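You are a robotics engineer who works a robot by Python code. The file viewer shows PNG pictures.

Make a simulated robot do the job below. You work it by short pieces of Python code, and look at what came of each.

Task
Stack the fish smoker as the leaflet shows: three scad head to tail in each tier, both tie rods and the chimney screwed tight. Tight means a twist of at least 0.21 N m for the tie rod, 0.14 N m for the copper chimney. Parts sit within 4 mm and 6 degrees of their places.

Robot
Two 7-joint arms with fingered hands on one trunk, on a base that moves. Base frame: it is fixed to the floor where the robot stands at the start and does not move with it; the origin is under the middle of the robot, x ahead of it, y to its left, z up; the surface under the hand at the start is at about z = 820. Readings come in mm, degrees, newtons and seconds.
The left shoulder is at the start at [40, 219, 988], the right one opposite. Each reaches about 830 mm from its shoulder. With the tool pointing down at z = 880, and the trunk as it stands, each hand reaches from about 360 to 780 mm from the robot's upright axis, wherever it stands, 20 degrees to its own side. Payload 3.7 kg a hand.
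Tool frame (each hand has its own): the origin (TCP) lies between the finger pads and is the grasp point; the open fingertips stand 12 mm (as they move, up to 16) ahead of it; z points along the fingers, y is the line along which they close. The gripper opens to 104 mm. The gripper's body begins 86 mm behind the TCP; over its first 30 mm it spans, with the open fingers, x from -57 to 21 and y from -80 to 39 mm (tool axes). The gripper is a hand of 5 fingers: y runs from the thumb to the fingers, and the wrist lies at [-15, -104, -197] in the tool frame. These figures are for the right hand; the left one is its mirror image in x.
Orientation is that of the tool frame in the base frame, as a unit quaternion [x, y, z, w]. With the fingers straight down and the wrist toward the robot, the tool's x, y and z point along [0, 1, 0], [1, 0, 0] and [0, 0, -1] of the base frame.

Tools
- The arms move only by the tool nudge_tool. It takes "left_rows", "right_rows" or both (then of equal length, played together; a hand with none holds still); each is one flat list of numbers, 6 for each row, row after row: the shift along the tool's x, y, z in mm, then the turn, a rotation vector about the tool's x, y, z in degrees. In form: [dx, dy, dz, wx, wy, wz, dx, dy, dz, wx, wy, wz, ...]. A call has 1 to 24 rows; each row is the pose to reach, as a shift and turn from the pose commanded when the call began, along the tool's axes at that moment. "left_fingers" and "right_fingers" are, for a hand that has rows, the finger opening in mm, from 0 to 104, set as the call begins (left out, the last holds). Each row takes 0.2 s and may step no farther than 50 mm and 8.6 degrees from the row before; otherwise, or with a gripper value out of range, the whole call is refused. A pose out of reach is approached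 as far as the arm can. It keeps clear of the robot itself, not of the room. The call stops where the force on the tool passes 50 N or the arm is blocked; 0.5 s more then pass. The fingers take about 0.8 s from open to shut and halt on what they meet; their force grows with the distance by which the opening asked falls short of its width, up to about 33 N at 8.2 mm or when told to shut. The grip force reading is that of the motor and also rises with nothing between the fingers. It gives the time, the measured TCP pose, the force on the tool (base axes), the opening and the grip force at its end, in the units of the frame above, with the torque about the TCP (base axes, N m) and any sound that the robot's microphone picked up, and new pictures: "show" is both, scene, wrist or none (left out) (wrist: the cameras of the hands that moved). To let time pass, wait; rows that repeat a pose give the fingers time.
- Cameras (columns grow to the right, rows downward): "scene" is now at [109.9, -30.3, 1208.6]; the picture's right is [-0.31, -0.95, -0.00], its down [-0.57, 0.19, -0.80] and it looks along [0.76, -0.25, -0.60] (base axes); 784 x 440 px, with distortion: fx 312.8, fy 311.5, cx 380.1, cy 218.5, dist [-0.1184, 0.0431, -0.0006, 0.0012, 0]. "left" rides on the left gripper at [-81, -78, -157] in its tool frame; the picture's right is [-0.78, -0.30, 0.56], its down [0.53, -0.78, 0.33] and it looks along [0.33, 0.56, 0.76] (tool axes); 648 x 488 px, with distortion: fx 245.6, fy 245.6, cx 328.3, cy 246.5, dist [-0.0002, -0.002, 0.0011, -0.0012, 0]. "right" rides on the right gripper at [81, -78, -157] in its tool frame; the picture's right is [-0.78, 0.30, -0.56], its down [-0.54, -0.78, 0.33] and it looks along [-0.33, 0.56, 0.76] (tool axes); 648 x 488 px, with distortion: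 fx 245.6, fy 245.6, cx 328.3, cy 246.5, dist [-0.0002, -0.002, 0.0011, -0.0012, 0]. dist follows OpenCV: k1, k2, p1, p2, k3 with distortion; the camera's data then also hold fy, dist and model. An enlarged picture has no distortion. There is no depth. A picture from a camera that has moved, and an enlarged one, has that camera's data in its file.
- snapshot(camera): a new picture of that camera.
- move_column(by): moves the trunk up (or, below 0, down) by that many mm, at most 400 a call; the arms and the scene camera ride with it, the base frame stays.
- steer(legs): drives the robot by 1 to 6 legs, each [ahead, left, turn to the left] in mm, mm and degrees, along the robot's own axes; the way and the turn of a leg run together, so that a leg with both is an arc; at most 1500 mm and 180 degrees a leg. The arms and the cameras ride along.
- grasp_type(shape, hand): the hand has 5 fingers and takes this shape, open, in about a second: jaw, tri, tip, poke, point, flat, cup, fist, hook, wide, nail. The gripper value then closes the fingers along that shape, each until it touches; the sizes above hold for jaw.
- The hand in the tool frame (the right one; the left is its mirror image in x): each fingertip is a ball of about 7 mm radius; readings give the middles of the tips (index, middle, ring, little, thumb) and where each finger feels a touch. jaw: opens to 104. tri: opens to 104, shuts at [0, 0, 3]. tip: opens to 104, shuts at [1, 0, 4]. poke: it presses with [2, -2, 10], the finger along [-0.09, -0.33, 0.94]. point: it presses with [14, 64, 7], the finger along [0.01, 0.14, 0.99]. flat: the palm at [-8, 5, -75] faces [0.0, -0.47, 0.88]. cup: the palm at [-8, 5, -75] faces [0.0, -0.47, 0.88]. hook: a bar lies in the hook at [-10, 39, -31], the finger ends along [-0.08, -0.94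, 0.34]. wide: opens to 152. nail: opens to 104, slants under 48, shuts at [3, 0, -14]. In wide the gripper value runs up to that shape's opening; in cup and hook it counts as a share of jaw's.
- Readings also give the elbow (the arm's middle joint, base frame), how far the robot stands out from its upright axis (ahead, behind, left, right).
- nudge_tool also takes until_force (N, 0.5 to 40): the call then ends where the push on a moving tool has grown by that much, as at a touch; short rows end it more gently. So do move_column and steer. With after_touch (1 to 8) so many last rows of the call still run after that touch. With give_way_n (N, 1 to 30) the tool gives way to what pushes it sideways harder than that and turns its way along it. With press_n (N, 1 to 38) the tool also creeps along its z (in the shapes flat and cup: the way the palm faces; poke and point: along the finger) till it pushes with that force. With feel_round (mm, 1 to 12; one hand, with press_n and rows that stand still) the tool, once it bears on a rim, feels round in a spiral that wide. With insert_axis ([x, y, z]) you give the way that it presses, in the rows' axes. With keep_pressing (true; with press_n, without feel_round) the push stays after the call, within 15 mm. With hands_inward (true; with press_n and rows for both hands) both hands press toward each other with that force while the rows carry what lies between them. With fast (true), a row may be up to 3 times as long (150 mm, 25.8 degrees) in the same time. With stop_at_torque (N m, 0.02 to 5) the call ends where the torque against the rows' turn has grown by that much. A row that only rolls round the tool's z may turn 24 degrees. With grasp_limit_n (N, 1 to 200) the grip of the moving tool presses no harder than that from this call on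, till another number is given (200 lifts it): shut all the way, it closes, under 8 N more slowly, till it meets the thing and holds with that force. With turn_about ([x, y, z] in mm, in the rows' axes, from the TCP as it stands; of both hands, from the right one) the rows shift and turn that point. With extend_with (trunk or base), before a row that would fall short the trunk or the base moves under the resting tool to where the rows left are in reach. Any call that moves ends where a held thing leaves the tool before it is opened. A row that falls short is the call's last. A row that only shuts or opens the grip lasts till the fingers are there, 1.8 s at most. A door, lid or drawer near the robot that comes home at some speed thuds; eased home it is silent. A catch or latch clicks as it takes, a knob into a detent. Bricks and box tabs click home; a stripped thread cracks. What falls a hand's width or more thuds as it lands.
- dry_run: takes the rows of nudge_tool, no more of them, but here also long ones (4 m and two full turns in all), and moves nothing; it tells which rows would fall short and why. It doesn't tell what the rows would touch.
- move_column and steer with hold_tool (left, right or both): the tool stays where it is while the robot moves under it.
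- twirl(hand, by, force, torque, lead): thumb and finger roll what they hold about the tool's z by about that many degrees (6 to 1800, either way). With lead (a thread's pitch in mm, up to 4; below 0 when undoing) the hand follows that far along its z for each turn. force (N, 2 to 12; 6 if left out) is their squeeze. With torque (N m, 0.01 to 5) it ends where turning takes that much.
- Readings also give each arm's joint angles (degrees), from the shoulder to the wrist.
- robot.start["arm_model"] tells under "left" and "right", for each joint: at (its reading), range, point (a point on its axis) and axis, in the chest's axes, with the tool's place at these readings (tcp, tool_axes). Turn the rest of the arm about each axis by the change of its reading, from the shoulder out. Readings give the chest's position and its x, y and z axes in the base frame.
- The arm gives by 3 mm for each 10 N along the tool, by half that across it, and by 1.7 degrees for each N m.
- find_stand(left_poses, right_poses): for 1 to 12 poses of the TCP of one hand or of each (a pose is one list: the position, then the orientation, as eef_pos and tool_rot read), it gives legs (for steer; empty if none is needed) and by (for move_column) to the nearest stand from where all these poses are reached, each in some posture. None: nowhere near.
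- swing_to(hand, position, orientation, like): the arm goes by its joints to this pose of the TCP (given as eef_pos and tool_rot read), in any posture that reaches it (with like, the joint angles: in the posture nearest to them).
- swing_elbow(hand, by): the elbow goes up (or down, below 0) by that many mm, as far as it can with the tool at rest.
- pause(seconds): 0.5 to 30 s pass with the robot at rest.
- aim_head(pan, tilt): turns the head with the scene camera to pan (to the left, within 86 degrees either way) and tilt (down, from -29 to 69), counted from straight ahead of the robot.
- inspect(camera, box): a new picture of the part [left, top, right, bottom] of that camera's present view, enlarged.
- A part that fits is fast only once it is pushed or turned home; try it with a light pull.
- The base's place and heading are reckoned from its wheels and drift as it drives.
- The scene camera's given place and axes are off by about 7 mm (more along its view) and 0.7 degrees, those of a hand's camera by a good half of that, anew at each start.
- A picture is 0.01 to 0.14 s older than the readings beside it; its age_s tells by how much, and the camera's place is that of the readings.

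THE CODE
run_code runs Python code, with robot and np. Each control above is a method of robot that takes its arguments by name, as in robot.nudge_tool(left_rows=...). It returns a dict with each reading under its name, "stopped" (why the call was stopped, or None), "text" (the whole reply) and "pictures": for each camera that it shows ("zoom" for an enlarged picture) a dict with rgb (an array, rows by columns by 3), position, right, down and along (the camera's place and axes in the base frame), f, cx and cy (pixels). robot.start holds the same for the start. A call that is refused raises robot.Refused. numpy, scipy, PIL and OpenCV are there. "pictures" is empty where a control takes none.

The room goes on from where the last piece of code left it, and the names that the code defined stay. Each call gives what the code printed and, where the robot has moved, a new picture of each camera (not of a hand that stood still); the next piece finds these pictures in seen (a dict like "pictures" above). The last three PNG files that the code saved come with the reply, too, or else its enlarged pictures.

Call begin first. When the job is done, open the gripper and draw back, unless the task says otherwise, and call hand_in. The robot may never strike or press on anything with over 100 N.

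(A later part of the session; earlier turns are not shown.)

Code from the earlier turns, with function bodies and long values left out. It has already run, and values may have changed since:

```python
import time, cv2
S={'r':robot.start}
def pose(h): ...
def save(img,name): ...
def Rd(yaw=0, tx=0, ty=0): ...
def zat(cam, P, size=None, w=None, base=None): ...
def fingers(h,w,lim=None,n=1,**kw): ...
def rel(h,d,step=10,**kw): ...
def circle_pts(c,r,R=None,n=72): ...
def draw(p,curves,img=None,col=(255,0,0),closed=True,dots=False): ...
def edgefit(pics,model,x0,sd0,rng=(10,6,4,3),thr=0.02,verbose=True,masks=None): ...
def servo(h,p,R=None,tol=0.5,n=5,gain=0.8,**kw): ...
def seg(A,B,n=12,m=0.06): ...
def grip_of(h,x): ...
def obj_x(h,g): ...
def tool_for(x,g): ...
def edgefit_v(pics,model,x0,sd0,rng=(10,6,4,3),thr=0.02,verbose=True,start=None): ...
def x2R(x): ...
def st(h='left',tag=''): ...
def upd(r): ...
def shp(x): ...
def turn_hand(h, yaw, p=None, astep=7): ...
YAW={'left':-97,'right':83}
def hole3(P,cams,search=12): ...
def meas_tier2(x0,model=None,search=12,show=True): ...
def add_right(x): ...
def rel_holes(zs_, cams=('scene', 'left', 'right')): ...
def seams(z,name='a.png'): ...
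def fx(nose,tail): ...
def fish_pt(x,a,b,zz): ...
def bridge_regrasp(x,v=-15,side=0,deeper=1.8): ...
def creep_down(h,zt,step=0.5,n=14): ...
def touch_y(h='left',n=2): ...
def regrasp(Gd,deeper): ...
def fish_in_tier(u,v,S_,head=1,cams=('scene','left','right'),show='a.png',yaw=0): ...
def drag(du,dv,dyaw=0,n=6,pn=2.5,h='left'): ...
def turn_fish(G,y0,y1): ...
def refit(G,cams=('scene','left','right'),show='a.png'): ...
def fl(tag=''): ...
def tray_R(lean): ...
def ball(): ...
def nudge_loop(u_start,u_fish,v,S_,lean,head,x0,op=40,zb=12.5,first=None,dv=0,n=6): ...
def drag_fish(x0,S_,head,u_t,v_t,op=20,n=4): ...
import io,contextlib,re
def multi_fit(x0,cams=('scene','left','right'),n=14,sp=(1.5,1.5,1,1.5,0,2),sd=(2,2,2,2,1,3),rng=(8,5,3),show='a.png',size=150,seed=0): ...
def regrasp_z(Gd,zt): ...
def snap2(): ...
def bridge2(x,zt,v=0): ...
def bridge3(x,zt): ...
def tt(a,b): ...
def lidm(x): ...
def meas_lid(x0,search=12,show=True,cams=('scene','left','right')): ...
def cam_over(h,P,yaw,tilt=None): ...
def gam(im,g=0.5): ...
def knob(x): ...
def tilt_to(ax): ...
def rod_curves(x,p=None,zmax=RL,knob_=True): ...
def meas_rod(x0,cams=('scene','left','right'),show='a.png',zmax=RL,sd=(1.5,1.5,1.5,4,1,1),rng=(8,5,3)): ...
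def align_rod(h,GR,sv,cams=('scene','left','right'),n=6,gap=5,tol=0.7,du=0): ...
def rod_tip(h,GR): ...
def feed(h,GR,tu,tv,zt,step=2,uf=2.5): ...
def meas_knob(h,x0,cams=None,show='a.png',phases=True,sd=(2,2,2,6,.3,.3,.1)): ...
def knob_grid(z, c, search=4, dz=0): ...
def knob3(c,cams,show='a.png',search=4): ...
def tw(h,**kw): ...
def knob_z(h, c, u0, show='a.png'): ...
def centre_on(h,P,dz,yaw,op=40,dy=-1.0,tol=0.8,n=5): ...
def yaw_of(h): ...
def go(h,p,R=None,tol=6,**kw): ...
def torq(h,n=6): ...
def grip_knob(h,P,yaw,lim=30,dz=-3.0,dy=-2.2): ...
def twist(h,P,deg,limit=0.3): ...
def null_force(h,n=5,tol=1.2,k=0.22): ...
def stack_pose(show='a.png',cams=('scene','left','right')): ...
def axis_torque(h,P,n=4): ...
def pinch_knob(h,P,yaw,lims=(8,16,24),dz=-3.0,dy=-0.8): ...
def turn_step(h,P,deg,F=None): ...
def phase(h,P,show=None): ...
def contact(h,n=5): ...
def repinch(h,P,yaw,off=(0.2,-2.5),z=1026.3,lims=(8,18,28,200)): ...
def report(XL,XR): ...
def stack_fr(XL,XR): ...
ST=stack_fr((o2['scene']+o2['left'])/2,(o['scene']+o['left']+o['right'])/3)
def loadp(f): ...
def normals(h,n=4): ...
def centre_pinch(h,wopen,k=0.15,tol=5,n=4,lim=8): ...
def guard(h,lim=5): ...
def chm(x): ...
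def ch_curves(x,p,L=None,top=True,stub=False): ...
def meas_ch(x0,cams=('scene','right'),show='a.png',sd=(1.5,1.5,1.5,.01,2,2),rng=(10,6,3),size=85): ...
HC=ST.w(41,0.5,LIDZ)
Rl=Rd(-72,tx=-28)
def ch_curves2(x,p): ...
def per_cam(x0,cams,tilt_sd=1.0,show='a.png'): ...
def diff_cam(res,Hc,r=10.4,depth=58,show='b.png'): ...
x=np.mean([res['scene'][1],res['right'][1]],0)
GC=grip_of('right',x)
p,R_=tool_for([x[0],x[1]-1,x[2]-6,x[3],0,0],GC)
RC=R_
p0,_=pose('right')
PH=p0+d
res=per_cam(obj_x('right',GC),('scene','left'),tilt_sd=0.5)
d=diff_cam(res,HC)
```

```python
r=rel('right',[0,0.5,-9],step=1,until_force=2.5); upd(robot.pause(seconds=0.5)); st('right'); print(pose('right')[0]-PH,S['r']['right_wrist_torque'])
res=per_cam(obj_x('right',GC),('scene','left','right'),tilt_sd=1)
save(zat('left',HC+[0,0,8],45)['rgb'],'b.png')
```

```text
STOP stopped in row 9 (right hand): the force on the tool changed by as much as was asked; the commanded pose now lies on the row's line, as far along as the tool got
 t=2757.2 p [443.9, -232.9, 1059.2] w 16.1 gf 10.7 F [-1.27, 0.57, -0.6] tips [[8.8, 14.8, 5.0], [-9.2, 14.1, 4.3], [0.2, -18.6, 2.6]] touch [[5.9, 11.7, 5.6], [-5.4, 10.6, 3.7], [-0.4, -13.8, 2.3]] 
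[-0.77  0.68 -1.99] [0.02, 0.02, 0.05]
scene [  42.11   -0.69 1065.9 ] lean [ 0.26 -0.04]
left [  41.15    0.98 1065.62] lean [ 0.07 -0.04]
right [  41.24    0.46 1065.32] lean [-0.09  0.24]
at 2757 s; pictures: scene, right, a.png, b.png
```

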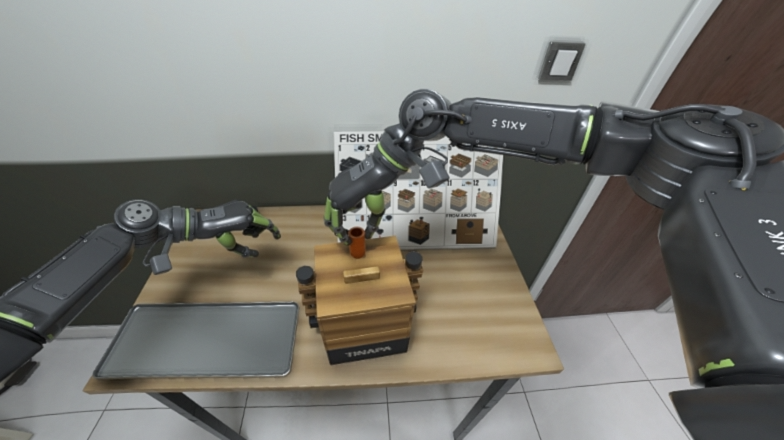

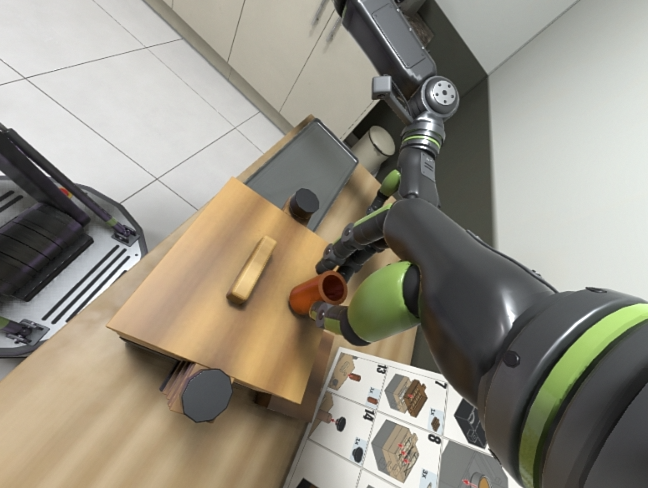

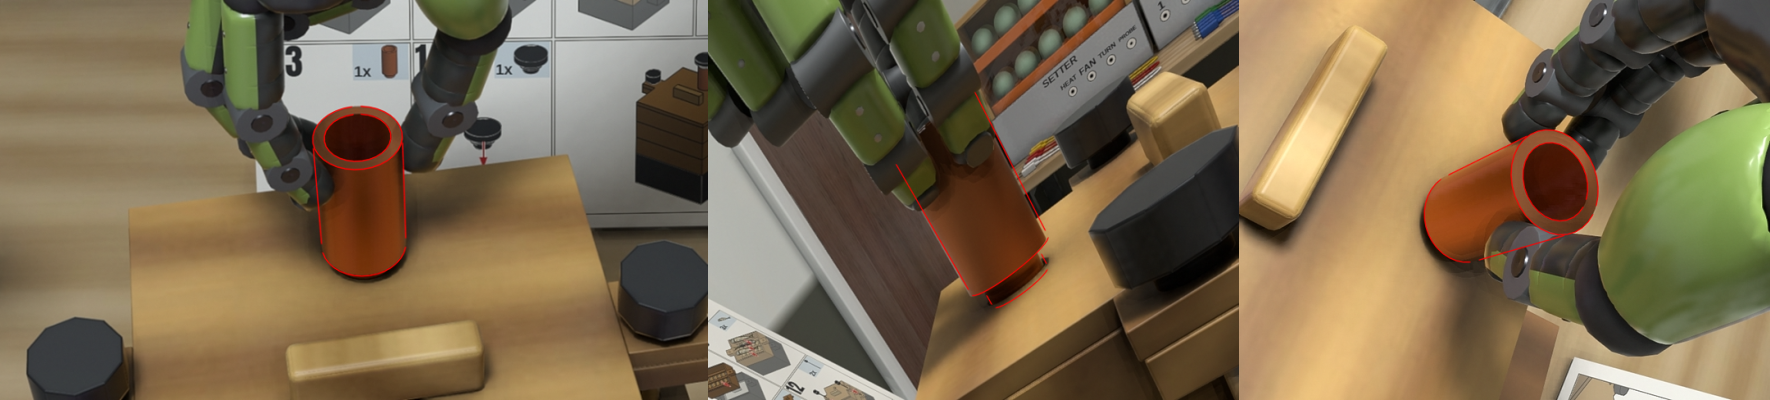

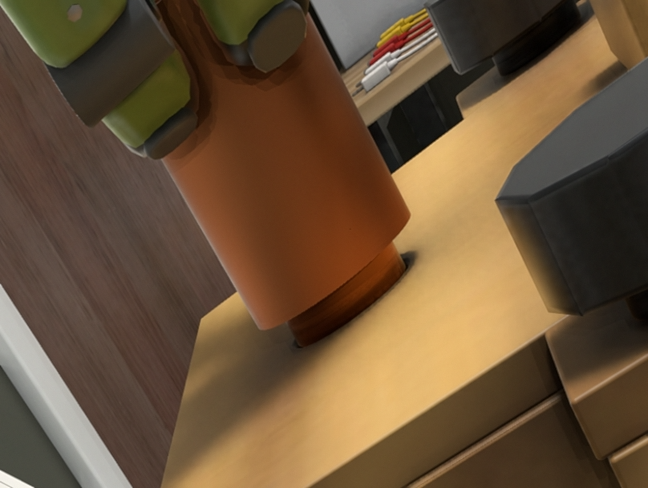

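```python
r=rel('right',[0,0,-2],step=0.7,until_force=2.5); T,F,s=torq('right',3); print(F,T,pose('right')[0]-PH)
PC=np.array([*ST.w(41.2,0.3,0)[:2],1065.5]); p,R=pose('right'); PCa=p+R.apply([0.3,-0.3,0]); print(R.inv().apply(PC-p))
F=None
for k in range(4):
    Ta,F=turn_step('right',PCa,6,F)
    if np.linalg.norm(F)>6: break
print(pose('right')[0]-PH,S['r']['right_joint angles'])
r=rel('right',[0,0,3],step=0.7,until_force=2); T,F,s=torq('right',3); print('pull',F,T,pose('right')[0]-PH)
save(zat('left',HC+[0,0,8],45)['rgb'],'b.png')
```

```text
STOP stopped in row 5 (right hand): the force on the tool changed by as much as was asked; the commanded pose now lies on the row's line, as far along as the tool got
[-1.93 -1.63  0.63] [-0.01 -0.   -0.  ] [-0.77  0.88 -2.19]
[ 0.35  0.49 -6.49]
yaw 84.4 T 0.038 (raw 0.037) F [-2.6  0.9  0.3] gf 11.2 tips [[8.8, 14.8], [0.2, -18.6]] 
yaw 78.2 T 0.013 (raw 0.012) F [-0.4  0.5 -1.8] gf 10.9 tips [[9.3, 14.8], [-0.3, -18.4]] 
yaw 72.2 T 0.023 (raw 0.022) F [-1.   0.9 -0.1] gf 10.5 tips [[9.3, 14.8], [-0.3, -18.4]] 
yaw 66.5 T 0.043 (raw 0.042) F [-0.6  0.7  0. ] gf 11.2 tips [[9.3, 14.8], [-0.3, -18.4]] 
[-0.47  0.98 -2.49] [111.2, 35.0, -113.9, 100.8, -68.0, 38.7, 170.4]
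STOP stopped in row 7 (right hand): the force on the tool changed by as much as was asked; the commanded pose now lies on the row's line, as far along as the tool got
pull [-0.87  1.27 -1.4 ] [ 0.01 -0.01  0.02] [-0.27  0.98 -2.39]
at 2771 s; pictures: scene, right, b.png
```

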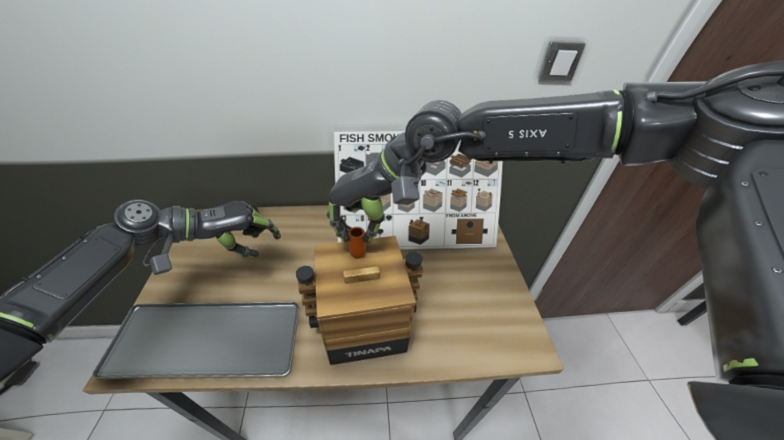

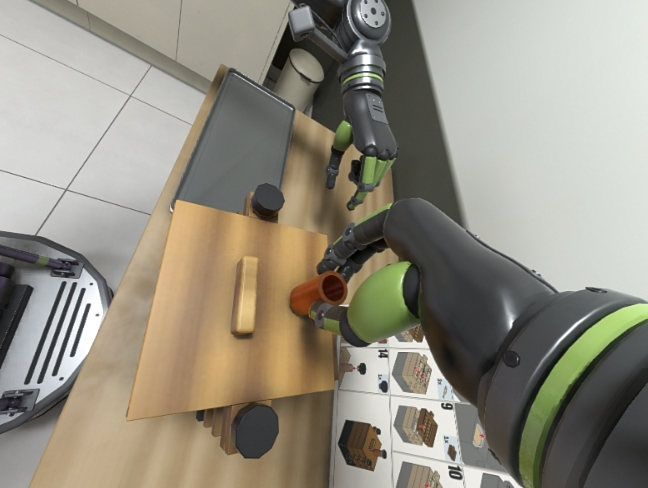

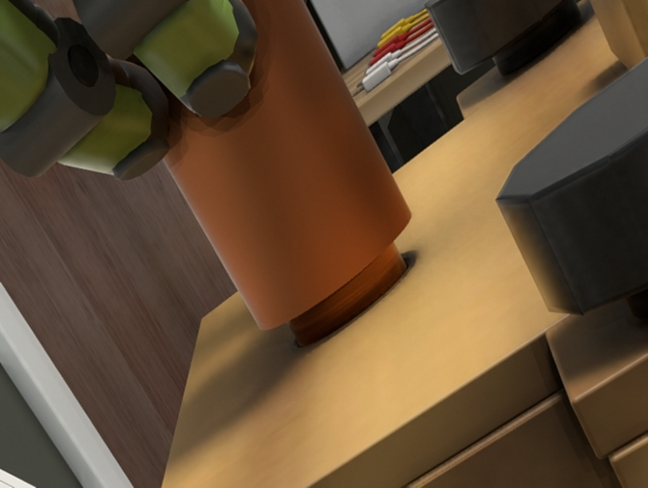

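```python
fingers('right',46,lim=200); st('right')
rel('right',[0,0,35],step=5,until_force=2); YAW['right']=66
turn_hand('right',115,p=np.array([PCa[0],PCa[1],1095]))
upd(robot.grasp_type(shape='tip',hand='right')); fingers('right',44); upd(robot.pause(seconds=0.5))
xc=np.r_[PC,0,0,0]
res=per_cam(xc,('scene','left','right'),tilt_sd=1)
zl=zat('left',HC+[0,0,8],45); save(zl['rgb'],'b.png'); print(S['r']['right_joint angles'])
```

```text
right w 47.1 gf 0.1 F [-0.1, -0.3, 0.8] p [445.1, -233.2, 1059.6] tips [[9.6, 30.3, 4.3], [-9.0, 30.1, 2.9], [-24.7, -7.1, -55.0], [-36.1, -7.7, -62.4], [-0.3, -30.4, 3.3]] [] None
 t=2772.8 p [445.1, -233.2, 1059.6] w 47.1 gf 0.1 F [-0.29, 0.43, -0.37] tips [[9.6, 30.3, 4.3], [-9.0, 30.1, 2.9], [-0.3, -30.4, 3.3]] touch None 
right w 43.5 gf 0.1 F [0.8, -0.5, 0.7] p [443.6, -233.2, 1094.3] tips [[0.4, 29.5, 4.3], [-8.9, -4.5, -46.8], [-24.7, -7.1, -55.0], [-36.1, -7.7, -62.4], [-0.4, -29.4, 3.6]] [] None
scene [  42.24   -0.86 1065.61] lean [0.19 0.02]
left [  41.11    0.04 1065.25] lean [-0.3   0.13]
right [  40.8    0.5 1066.4] lean [-0.06  0.08]
[100.4, 26.0, -95.3, 75.8, -47.0, 76.6, 111.3]
at 2780 s; pictures: scene, right, a.png, b.png
```

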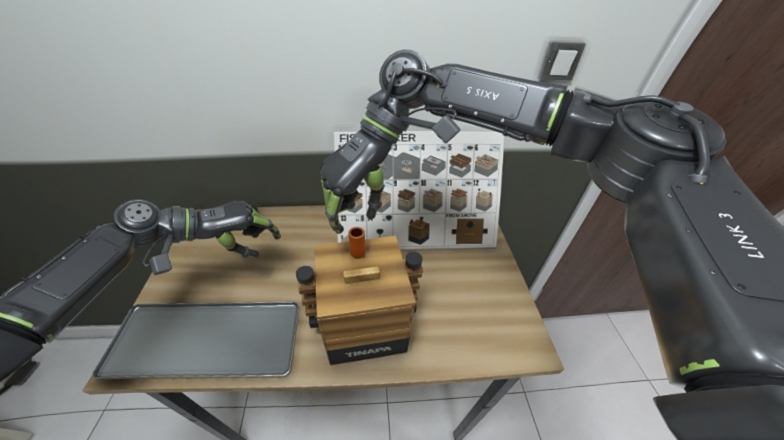

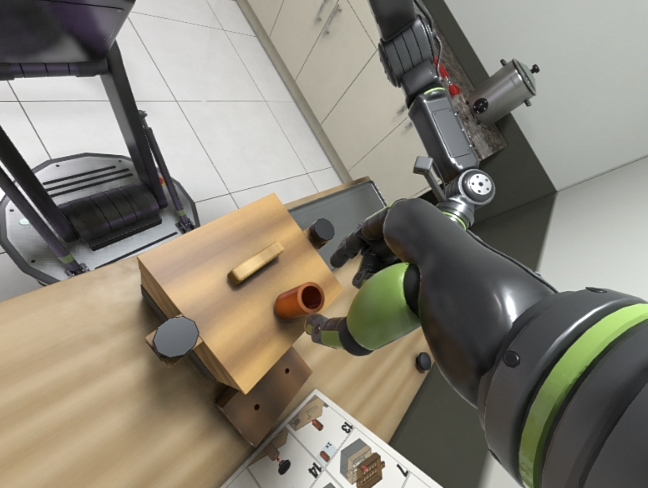

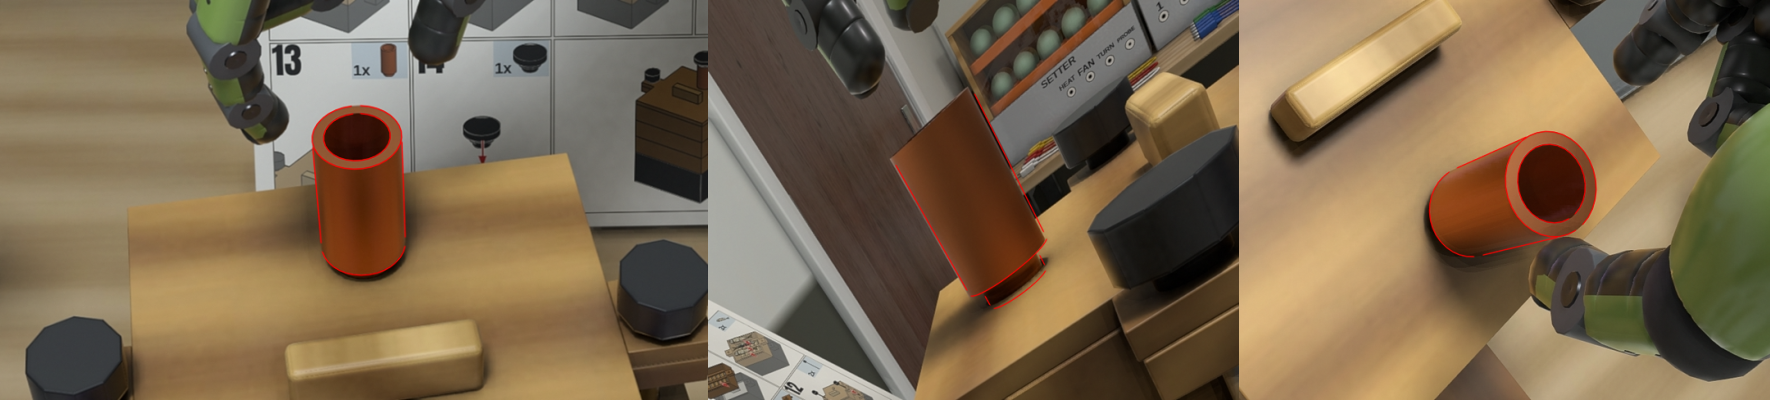

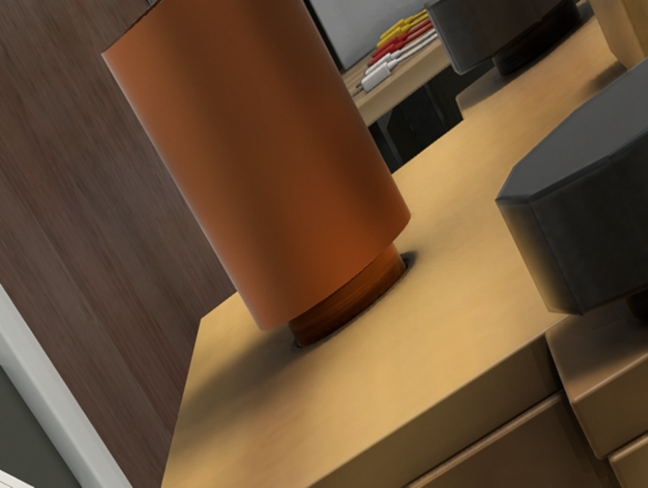

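```python
def gapm(show='b.png'):
    z=zat('left',HC+[0,0,8],45); x0=np.r_[ST.w(41.1,0,CZ[0]),0,0,0]
    x=edgefit_v([z],lambda x,p:ch_curves(x,p,top=False),x0,(1,.01,3,.01,.01,.01),rng=(20,10,5,3),thr=0.012,verbose=False); CZ[0]=x[2]
    print('chimney top z %.2f (left camera)'%x[2]); 
    if show: save(draw(z,ch_curves(x,z,top=False),closed=False),show)
    return x[2]
CZ=[1065.3]; gapm()
PC=res['right'][1][:3].copy(); R=Rd(115); c=PC-R.apply([0.2,-1,0]); c[2]=1060
go('right',c+[0,0,8],R,step=4,until_force=2); servo('right',c,R,tol=0.6,n=6,until_force=2)
upd(robot.nudge_tool(right_rows=[0.]*6*4,right_fingers=0,grasp_limit_n=5)); contact('right',3)
upd(robot.nudge_tool(right_rows=[0.]*6,grasp_limit_n=200,right_fingers=24))
tw('right',by=360,force=6,lead=1.3); gapm()
```

```text
chimney top z 1065.23 (left camera)
right servo n=5 err [ 0.66  1.33 -1.6 ] ang 0.40
  tips [[0.6, 14.8, 3.8], [0.3, -23.3, 3.4]] normal angles to +x [  8.4 -11.8] dz [ 0.2 -0.6] w 21.6 gf 4.9 F [0.0, 0.8, 0.7]
right [443.7, -230.6, 1059.6] F [0.06, -0.21, 0.12] T [0.04, 0.02, 0.0] w 29.9 ['fingers rolled: 361.0', 'strokes: 10'] None
chimney top z 1062.54 (left camera)
at 2813 s; pictures: scene, right, b.png
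```

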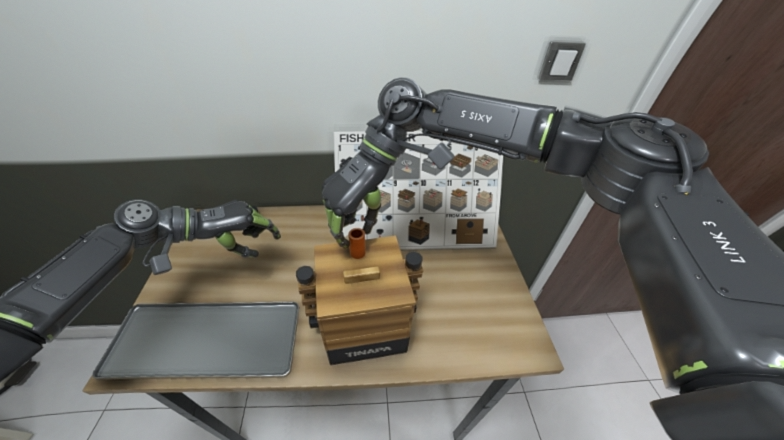

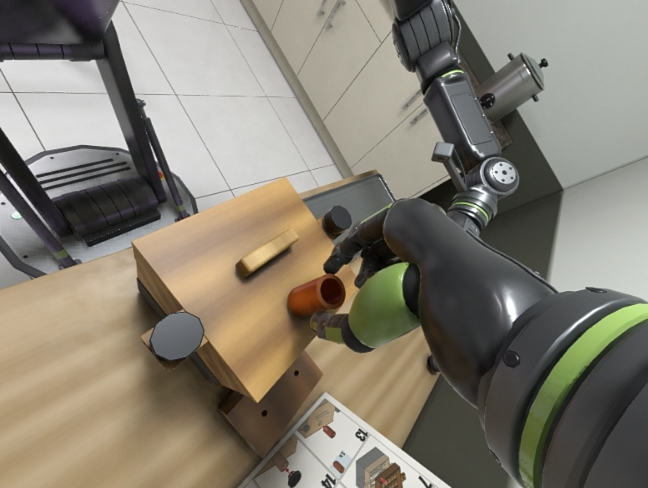

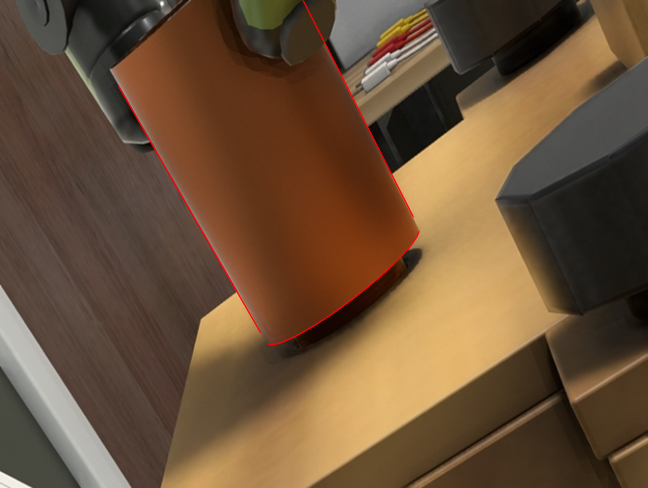

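```python
c[2]=1056.5; servo('right',c,R,tol=0.8,n=4,until_force=2)
tw('right',by=300,force=6,lead=2.7); gapm('a.png')
tw('right',by=110,force=6,lead=2.7); gapm('b.png')
tw('right',by=72,force=6,lead=2.7); gapm('c.png')
```

```text
right servo n=3 err [-0.64 -0.27  0.7 ] ang 0.26
right [444.0, -231.1, 1054.4] F [-0.22, -0.28, 0.07] T [0.02, 0.02, 0.02] w 28.3 ['fingers rolled: 303.0', 'strokes: 9'] None
chimney top z 1060.25 (left camera)
right [442.3, -230.8, 1054.6] F [1.32, -1.48, 0.07] T [-0.02, 0.0, -0.02] w 26.5 ['fingers rolled: 109.0', 'strokes: 4'] None
chimney top z 1059.61 (left camera)
right [442.4, -230.5, 1054.4] F [1.1, -0.68, 0.12] T [0.01, 0.02, 0.01] w 27.4 ['fingers rolled: 70.0', 'strokes: 4'] None
chimney top z 1059.52 (left camera)
at 2859 s; pictures: scene, right, a.png, b.png, c.png
```

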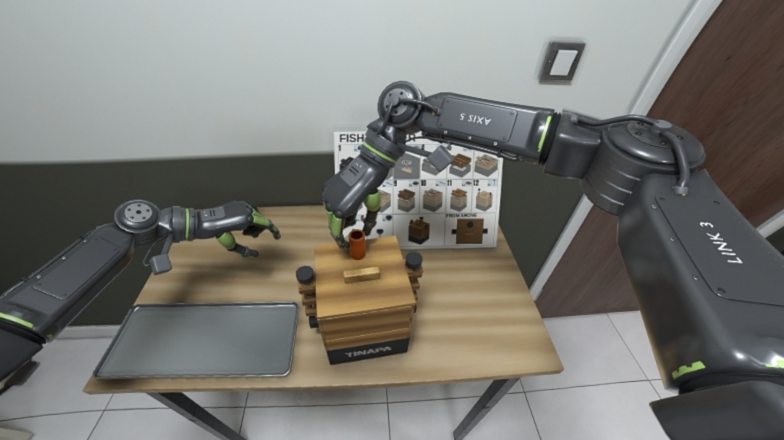

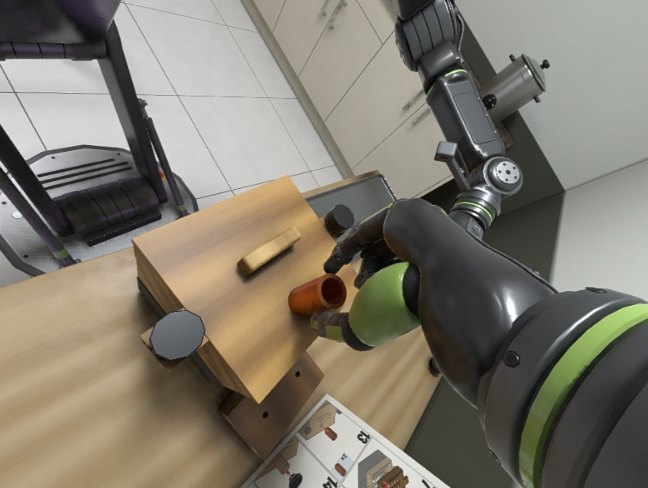

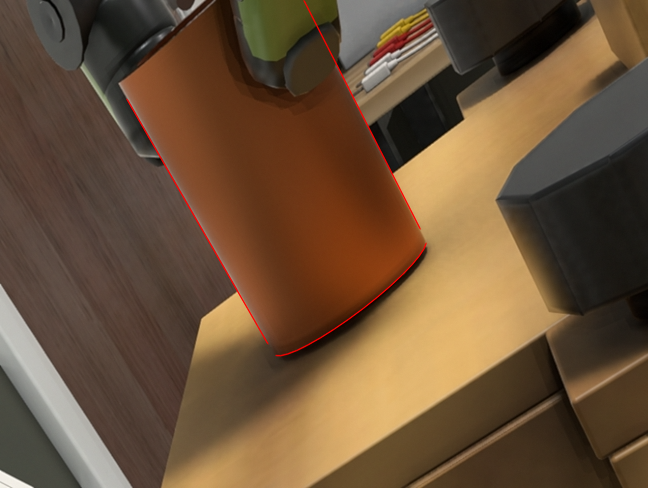

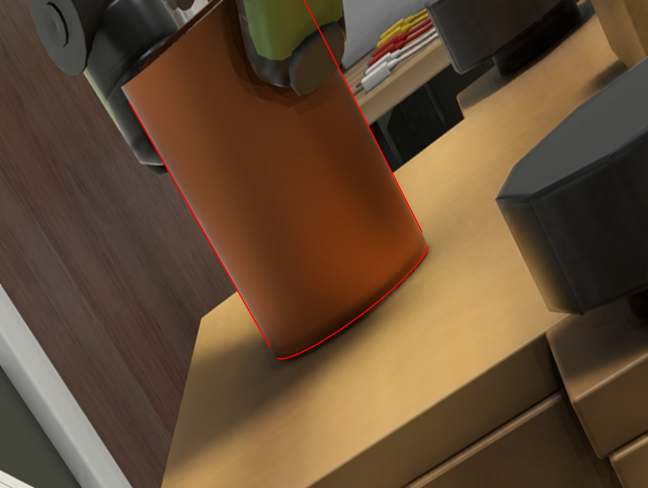

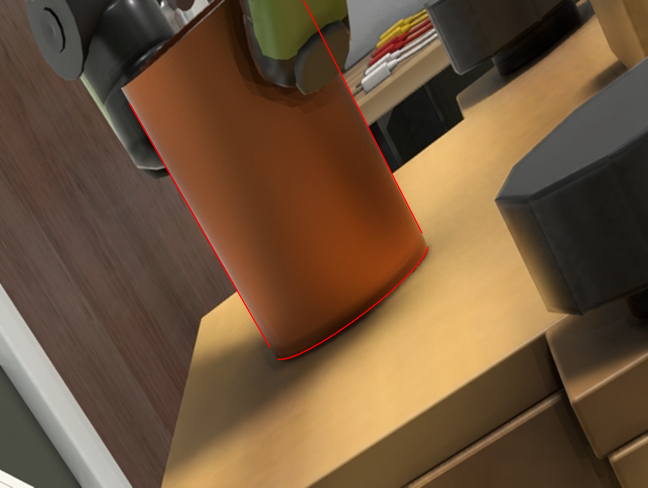

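```python
fingers('right',46); rel('right',[0,0,30],step=5,until_force=2)
YAW['right']=115; turn_hand('right',140,p=np.array([PC[0],PC[1],1085]))
upd(robot.grasp_type(shape='tri',hand='right')); fingers('right',46,lim=200); upd(robot.pause(seconds=0.5))
xc=np.r_[PC[0],PC[1],1060.6,0,0,0]; res=per_cam(xc,('right',),tilt_sd=.01,show=None); PC=res['right'][1][:3].copy()
R=Rd(140); c=PC-R.apply([0.4,0.5,0]); c[2]=1054.5
go('right',c+[0,0,8],R,step=4,until_force=2); servo('right',c,R,tol=0.6,n=6,until_force=2)
upd(robot.nudge_tool(right_rows=[0.]*6*4,right_fingers=0,grasp_limit_n=7)); st('right'); ok,F=guard('right'); print(S['r']['right_joint angles'])
```

```text
right w 45.5 gf 0.1 F [-0.5, 1.3, 0.7] p [442.3, -230.5, 1054.4] tips [[-0.1, 29.7, 3.2], [-7.4, -2.6, -47.3], [-24.3, -7.2, -54.8], [-35.6, -7.3, -61.8], [0.1, -31.1, 2.8]] [] None
right w 46.5 gf 0.0 F [-0.4, 0.0, 1.2] p [443.8, -231.1, 1085.4] tips [[8.7, 29.8, 3.6], [-8.2, 30.1, 4.0], [-24.3, -7.2, -54.8], [-35.8, -8.2, -61.0], [0.0, -31.4, 2.5]] [] None
right [  40.8     0.48 1059.18] lean [-0. -0.]
right servo n=5 err [-0.02  0.26 -0.6 ] ang 0.17
 t=2873.8 p [443.7, -232.1, 1053.8] w 23.9 gf 4.8 F [-0.04, 0.04, -0.07] tips [[9.1, 15.3, 3.9], [-8.0, 14.0, 2.9], [0.0, -21.4, 1.0]] touch [[6.7, 10.9, 3.9], [-4.7, 9.5, 3.1], [1.0, -15.3, 1.6]] 
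  F tool [ 0.7  0.2 -0.3] Tz 0.00 [ 444.  -231.4 1054.2] gf 6.3 [[8.9, 15.7], [-0.4, -21.1]]
[94.5, 17.1, -94.1, 62.9, -48.3, 91.8, 86.3]
at 2875 s; pictures: scene, right, 4764_zoom.png
```

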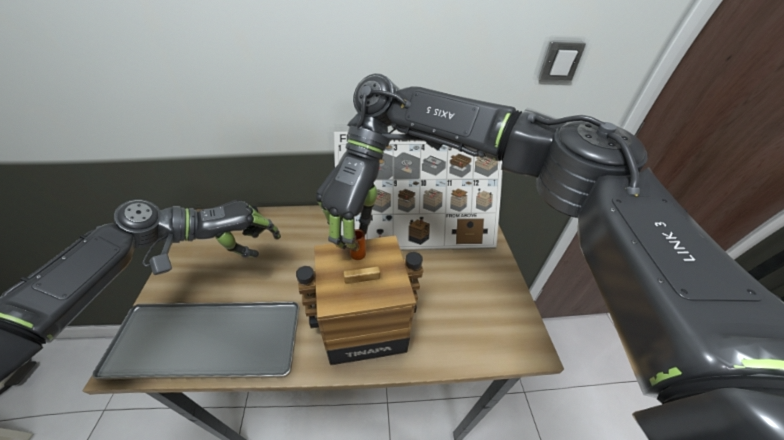

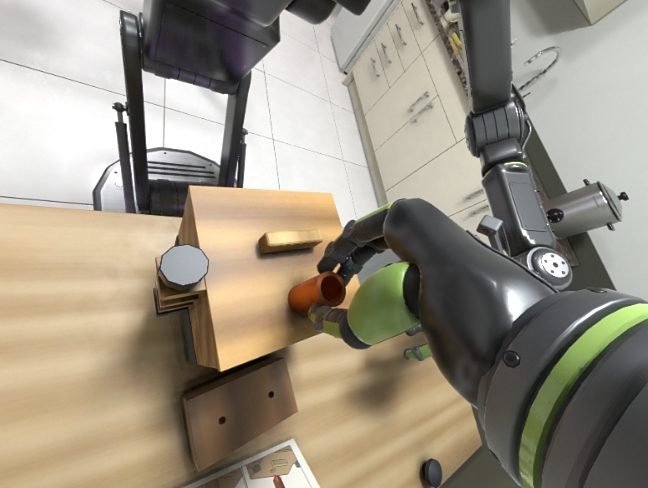

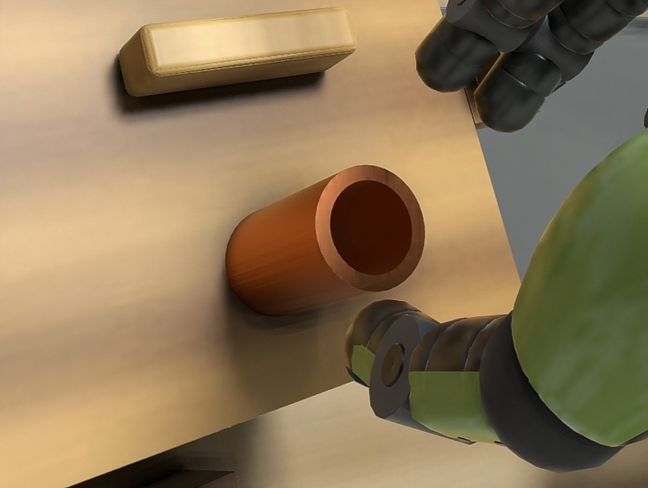

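```python
w0=S['r']['right_gripper_width']; print(w0); ok=True
for w in (17,13.5):
    upd(robot.nudge_tool(right_rows=[0.]*6*3,right_fingers=w,grasp_limit_n=200)); ok,F=guard('right',3.5); print('  w',S['r']['right_gripper_width'])
    if not ok or np.linalg.norm(F)>5: ok=False; break
if ok:
    p,R=pose('right'); PA=p+R.apply([0.3,-0.5,0])
    for k in range(8):
        Ta,F=turn_step('right',PA,4,F if np.linalg.norm(F)>2 else None)
        if Ta>0.17 or np.linalg.norm(F)>5: break
st('right'); gapm()
```

```text
22.1
  F tool [-0.4  0.  -0. ] Tz 0.01 [ 443.8 -231.5 1054.5] gf 6.8 [[9.4, 14.9], [0.0, -21.5]]
  w 19.0
  F tool [-0.5 -0.7 -0.5] Tz 0.03 [ 444.  -231.4 1054.4] gf 15.2 [[9.2, 14.9], [0.5, -20.0]]
  w 17.3
yaw 136.2 T 0.061 (raw 0.060) F [-0.8  0.8  0.1] gf 14.0 tips [[8.2, 16.1], [0.0, -19.9]] 
yaw 132.5 T 0.126 (raw 0.128) F [ 0.8  1.  -0.2] gf 16.0 tips [[8.4, 14.0], [-0.6, -19.8]] 
yaw 128.4 T 0.167 (raw 0.172) F [ 3.2  0.4 -0.2] gf 14.7 tips [[9.0, 14.1], [-1.1, -20.6]] 
yaw 124.6 T 0.193 (raw 0.192) F [ 2.3  2.  -0.3] gf 13.6 tips [[9.0, 14.1], [-0.5, -20.0]] 
 t=2889.4 p [445.5, -231.0, 1054.1] w 17.3 gf 13.6 F [2.4, 2.07, 0.35] tips [[9.0, 14.1, 3.6], [-9.1, 13.2, 4.2], [-0.5, -20.0, 3.5]] touch [[8.2, 10.1, 4.0], [-6.5, 9.0, 4.5], [0.6, -16.0, 3.5]] 
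chimney top z 1059.43 (left camera)
at 2889 s; pictures: scene, right, b.png
```

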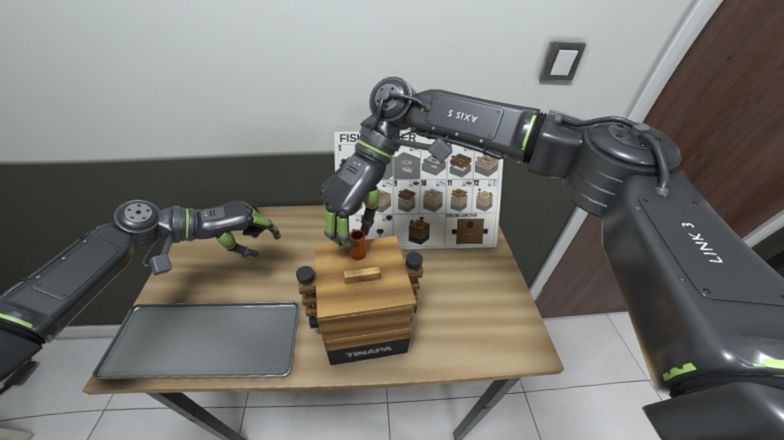

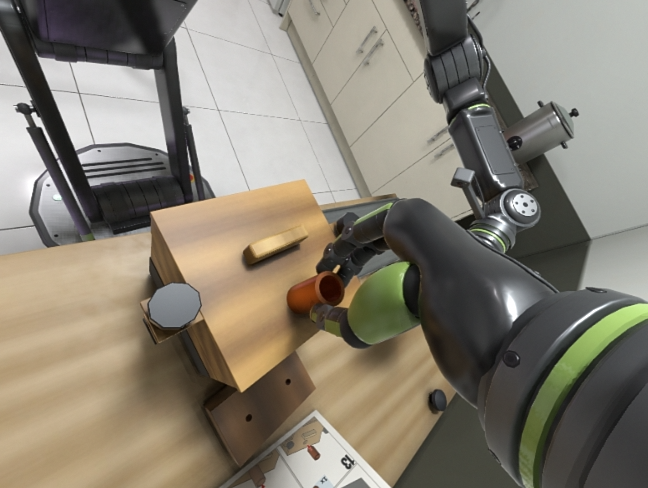

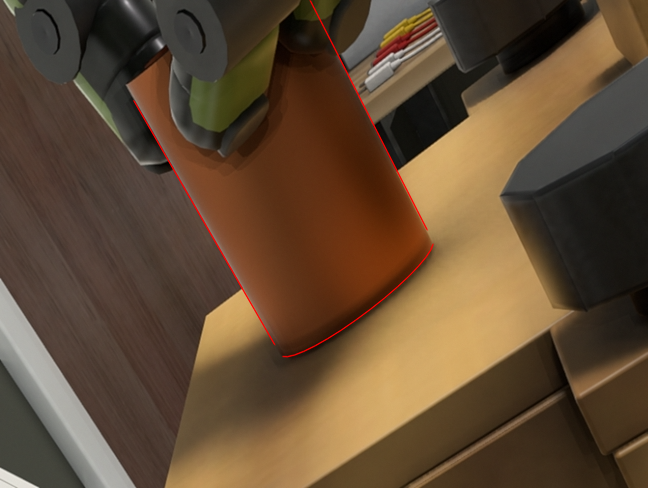

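```python
Ta,F,T=axis_torque('right',PA,8); print('held %.3f'%Ta,F)
za=zat('right',PC-[0,0,20],60)
for k in range(2):
    Ta,F=turn_step('right',PA,3,F if np.linalg.norm(F)>2 else None)
    if Ta>0.215 or np.linalg.norm(F)>5: break
Ta,F,T=axis_torque('right',PA,8); print('held %.3f'%Ta,F); st('right')
zb=zat('right',PC-[0,0,20],60); save(np.hstack([gam(za['rgb'],.7),gam(zb['rgb'],.7)]),'a.png')
```

```text
held 0.200 [ 2.42  2.09 -0.19]
yaw 121.4 T 0.215 (raw 0.215) F [ 4.2  1.8 -0.4] gf 13.9 tips [[8.7, 15.9], [-0.5, -20.0]] 
yaw 118.5 T 0.199 (raw 0.200) F [2.7 1.3 0.2] gf 12.2 tips [[8.7, 15.9], [-0.5, -20.0]] 
held 0.189 [3.34 1.62 0.11]
 t=2898.6 p [445.9, -230.7, 1055.9] w 16.6 gf 12.3 F [2.69, 1.97, 0.55] tips [[8.7, 15.9, 3.7], [-9.6, 12.3, 4.1], [-0.5, -20.0, 3.5]] touch [[7.1, 10.6, 4.2], [-5.2, 9.1, 3.7], [1.0, -15.4, 2.5]]
at 2899 s; pictures: scene, right, a.png
```

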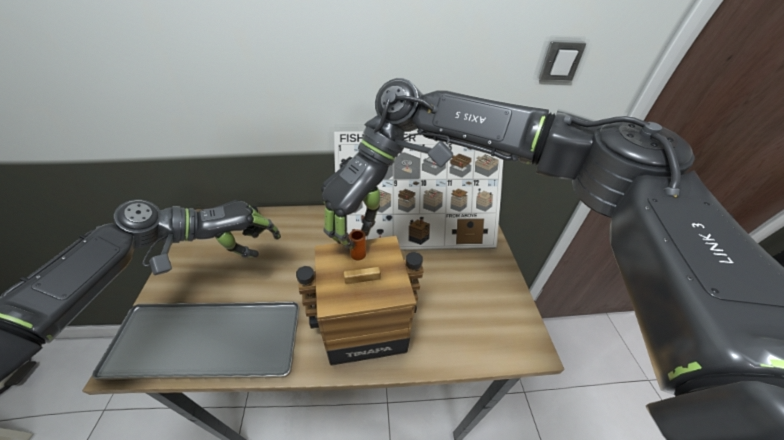

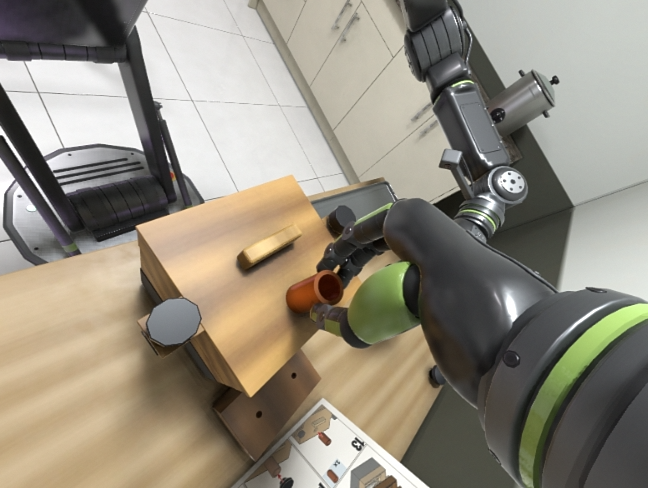

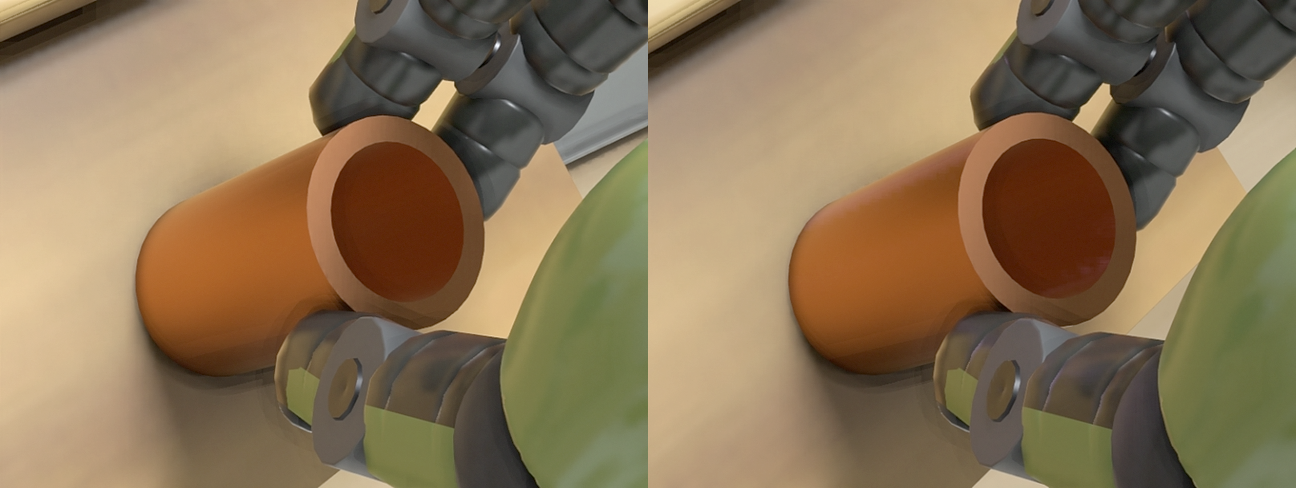

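```python
Ta,F=turn_step('right',PA,-5,None)
fingers('right',46); st('right'); gapm()
rel('right',[0,0,40],step=5,until_force=2)
import linecache
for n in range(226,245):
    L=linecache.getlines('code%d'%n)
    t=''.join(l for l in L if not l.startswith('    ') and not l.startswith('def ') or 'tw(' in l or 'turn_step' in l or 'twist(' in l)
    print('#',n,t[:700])
```

```text
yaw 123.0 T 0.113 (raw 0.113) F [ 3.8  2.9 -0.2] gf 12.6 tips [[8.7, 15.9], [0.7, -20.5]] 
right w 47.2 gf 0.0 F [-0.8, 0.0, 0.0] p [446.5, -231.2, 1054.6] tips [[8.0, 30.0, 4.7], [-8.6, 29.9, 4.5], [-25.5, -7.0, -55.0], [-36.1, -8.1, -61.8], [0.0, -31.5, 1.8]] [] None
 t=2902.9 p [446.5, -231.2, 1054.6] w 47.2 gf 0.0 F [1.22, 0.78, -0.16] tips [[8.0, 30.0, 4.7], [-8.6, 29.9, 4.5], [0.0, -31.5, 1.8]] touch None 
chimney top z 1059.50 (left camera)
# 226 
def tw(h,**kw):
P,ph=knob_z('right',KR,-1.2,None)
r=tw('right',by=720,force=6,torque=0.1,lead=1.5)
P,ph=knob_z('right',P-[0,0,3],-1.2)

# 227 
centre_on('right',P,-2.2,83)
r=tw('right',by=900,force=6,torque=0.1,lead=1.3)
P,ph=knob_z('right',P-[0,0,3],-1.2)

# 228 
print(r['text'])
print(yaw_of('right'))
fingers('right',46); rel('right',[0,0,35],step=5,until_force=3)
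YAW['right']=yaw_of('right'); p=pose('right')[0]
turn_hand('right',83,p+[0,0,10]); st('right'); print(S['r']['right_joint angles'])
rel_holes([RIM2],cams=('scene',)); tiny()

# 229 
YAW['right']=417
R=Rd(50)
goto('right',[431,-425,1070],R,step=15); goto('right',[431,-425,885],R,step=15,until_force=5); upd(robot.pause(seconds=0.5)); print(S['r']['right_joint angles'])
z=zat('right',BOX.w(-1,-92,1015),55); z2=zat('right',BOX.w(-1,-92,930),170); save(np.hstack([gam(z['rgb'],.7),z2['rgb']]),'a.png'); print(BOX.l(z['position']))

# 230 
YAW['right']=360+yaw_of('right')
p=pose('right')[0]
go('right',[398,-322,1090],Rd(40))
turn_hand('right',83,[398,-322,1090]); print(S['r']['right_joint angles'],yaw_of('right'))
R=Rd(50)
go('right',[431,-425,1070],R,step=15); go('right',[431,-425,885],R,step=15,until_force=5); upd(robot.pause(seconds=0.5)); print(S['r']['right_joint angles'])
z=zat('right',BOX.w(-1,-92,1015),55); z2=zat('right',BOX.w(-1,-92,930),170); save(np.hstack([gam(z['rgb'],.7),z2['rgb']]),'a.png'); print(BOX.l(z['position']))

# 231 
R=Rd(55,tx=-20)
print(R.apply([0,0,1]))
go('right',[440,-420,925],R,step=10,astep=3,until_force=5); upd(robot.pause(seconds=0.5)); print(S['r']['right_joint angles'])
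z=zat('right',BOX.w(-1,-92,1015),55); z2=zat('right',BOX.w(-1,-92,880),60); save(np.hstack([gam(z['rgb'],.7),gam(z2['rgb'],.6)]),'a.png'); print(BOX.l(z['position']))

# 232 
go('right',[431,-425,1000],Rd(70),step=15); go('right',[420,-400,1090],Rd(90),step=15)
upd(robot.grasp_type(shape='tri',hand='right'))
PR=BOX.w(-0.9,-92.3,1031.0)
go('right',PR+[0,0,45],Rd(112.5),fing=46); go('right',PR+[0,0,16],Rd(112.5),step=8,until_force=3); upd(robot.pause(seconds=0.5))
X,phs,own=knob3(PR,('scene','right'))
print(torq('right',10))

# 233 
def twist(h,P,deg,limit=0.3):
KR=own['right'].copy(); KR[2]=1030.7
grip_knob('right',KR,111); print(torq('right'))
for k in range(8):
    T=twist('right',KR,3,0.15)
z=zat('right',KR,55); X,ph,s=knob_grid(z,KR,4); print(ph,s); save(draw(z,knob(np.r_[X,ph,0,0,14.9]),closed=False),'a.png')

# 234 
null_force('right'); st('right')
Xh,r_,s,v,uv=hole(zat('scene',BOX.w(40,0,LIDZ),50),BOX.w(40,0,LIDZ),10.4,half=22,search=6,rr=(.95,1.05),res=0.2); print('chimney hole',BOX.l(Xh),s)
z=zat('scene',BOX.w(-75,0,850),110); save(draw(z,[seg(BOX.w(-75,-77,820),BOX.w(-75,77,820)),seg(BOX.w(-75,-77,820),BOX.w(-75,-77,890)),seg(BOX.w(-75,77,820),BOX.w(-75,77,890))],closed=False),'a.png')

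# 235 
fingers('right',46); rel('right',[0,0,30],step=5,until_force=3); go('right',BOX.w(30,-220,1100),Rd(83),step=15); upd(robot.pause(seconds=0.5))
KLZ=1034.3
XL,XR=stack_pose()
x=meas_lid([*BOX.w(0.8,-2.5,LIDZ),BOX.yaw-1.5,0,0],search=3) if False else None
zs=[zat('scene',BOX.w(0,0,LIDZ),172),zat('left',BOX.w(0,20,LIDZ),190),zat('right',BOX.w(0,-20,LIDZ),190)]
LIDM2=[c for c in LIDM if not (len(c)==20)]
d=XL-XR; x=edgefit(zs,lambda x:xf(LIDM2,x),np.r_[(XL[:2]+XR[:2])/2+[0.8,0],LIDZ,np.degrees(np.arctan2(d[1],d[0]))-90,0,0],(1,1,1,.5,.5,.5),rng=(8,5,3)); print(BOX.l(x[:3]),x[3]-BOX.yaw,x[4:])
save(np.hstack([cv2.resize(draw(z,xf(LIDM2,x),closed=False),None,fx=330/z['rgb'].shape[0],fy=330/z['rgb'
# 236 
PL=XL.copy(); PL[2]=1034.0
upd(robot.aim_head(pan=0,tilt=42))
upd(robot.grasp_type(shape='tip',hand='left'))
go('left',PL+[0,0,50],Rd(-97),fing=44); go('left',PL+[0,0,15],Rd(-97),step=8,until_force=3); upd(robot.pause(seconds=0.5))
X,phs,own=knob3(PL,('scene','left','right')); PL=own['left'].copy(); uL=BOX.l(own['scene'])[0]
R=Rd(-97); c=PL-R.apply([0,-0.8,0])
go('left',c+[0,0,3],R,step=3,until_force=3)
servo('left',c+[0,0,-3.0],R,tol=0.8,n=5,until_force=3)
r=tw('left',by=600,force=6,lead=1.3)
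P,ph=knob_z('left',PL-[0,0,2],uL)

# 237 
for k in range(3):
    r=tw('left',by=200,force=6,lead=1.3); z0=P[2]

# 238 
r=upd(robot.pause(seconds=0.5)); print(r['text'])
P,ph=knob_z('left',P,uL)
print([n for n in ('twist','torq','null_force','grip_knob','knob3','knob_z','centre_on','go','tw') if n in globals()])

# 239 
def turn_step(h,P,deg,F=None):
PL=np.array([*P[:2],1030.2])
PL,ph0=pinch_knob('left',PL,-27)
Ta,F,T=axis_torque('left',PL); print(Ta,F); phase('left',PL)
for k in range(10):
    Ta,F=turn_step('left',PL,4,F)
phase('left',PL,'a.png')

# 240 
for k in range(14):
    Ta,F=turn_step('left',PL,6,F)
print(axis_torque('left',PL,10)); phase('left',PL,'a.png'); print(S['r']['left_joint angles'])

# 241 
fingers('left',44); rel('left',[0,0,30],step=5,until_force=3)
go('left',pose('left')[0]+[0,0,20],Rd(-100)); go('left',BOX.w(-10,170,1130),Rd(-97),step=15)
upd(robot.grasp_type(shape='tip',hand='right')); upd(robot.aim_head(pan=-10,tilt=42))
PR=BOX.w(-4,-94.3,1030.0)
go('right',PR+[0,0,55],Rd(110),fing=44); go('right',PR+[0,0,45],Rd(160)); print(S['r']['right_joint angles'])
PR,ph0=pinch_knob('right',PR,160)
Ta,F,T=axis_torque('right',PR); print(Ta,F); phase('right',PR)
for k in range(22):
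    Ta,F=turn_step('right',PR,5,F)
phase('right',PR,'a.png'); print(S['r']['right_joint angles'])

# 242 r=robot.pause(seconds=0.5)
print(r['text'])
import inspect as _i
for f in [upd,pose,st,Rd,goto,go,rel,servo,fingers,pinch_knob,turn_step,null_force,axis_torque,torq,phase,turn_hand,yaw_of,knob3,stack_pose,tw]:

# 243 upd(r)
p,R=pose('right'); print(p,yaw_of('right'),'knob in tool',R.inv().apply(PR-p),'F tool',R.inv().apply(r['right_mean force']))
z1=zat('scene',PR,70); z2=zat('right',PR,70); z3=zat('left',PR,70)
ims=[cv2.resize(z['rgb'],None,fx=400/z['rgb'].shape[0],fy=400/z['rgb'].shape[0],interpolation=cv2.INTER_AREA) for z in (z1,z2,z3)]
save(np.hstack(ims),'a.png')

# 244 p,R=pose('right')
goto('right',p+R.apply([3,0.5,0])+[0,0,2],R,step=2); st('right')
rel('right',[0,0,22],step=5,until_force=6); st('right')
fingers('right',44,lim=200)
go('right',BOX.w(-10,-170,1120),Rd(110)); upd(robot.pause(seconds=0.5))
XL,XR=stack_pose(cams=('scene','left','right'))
at 2905 s; pictures: scene, right, b.png
```

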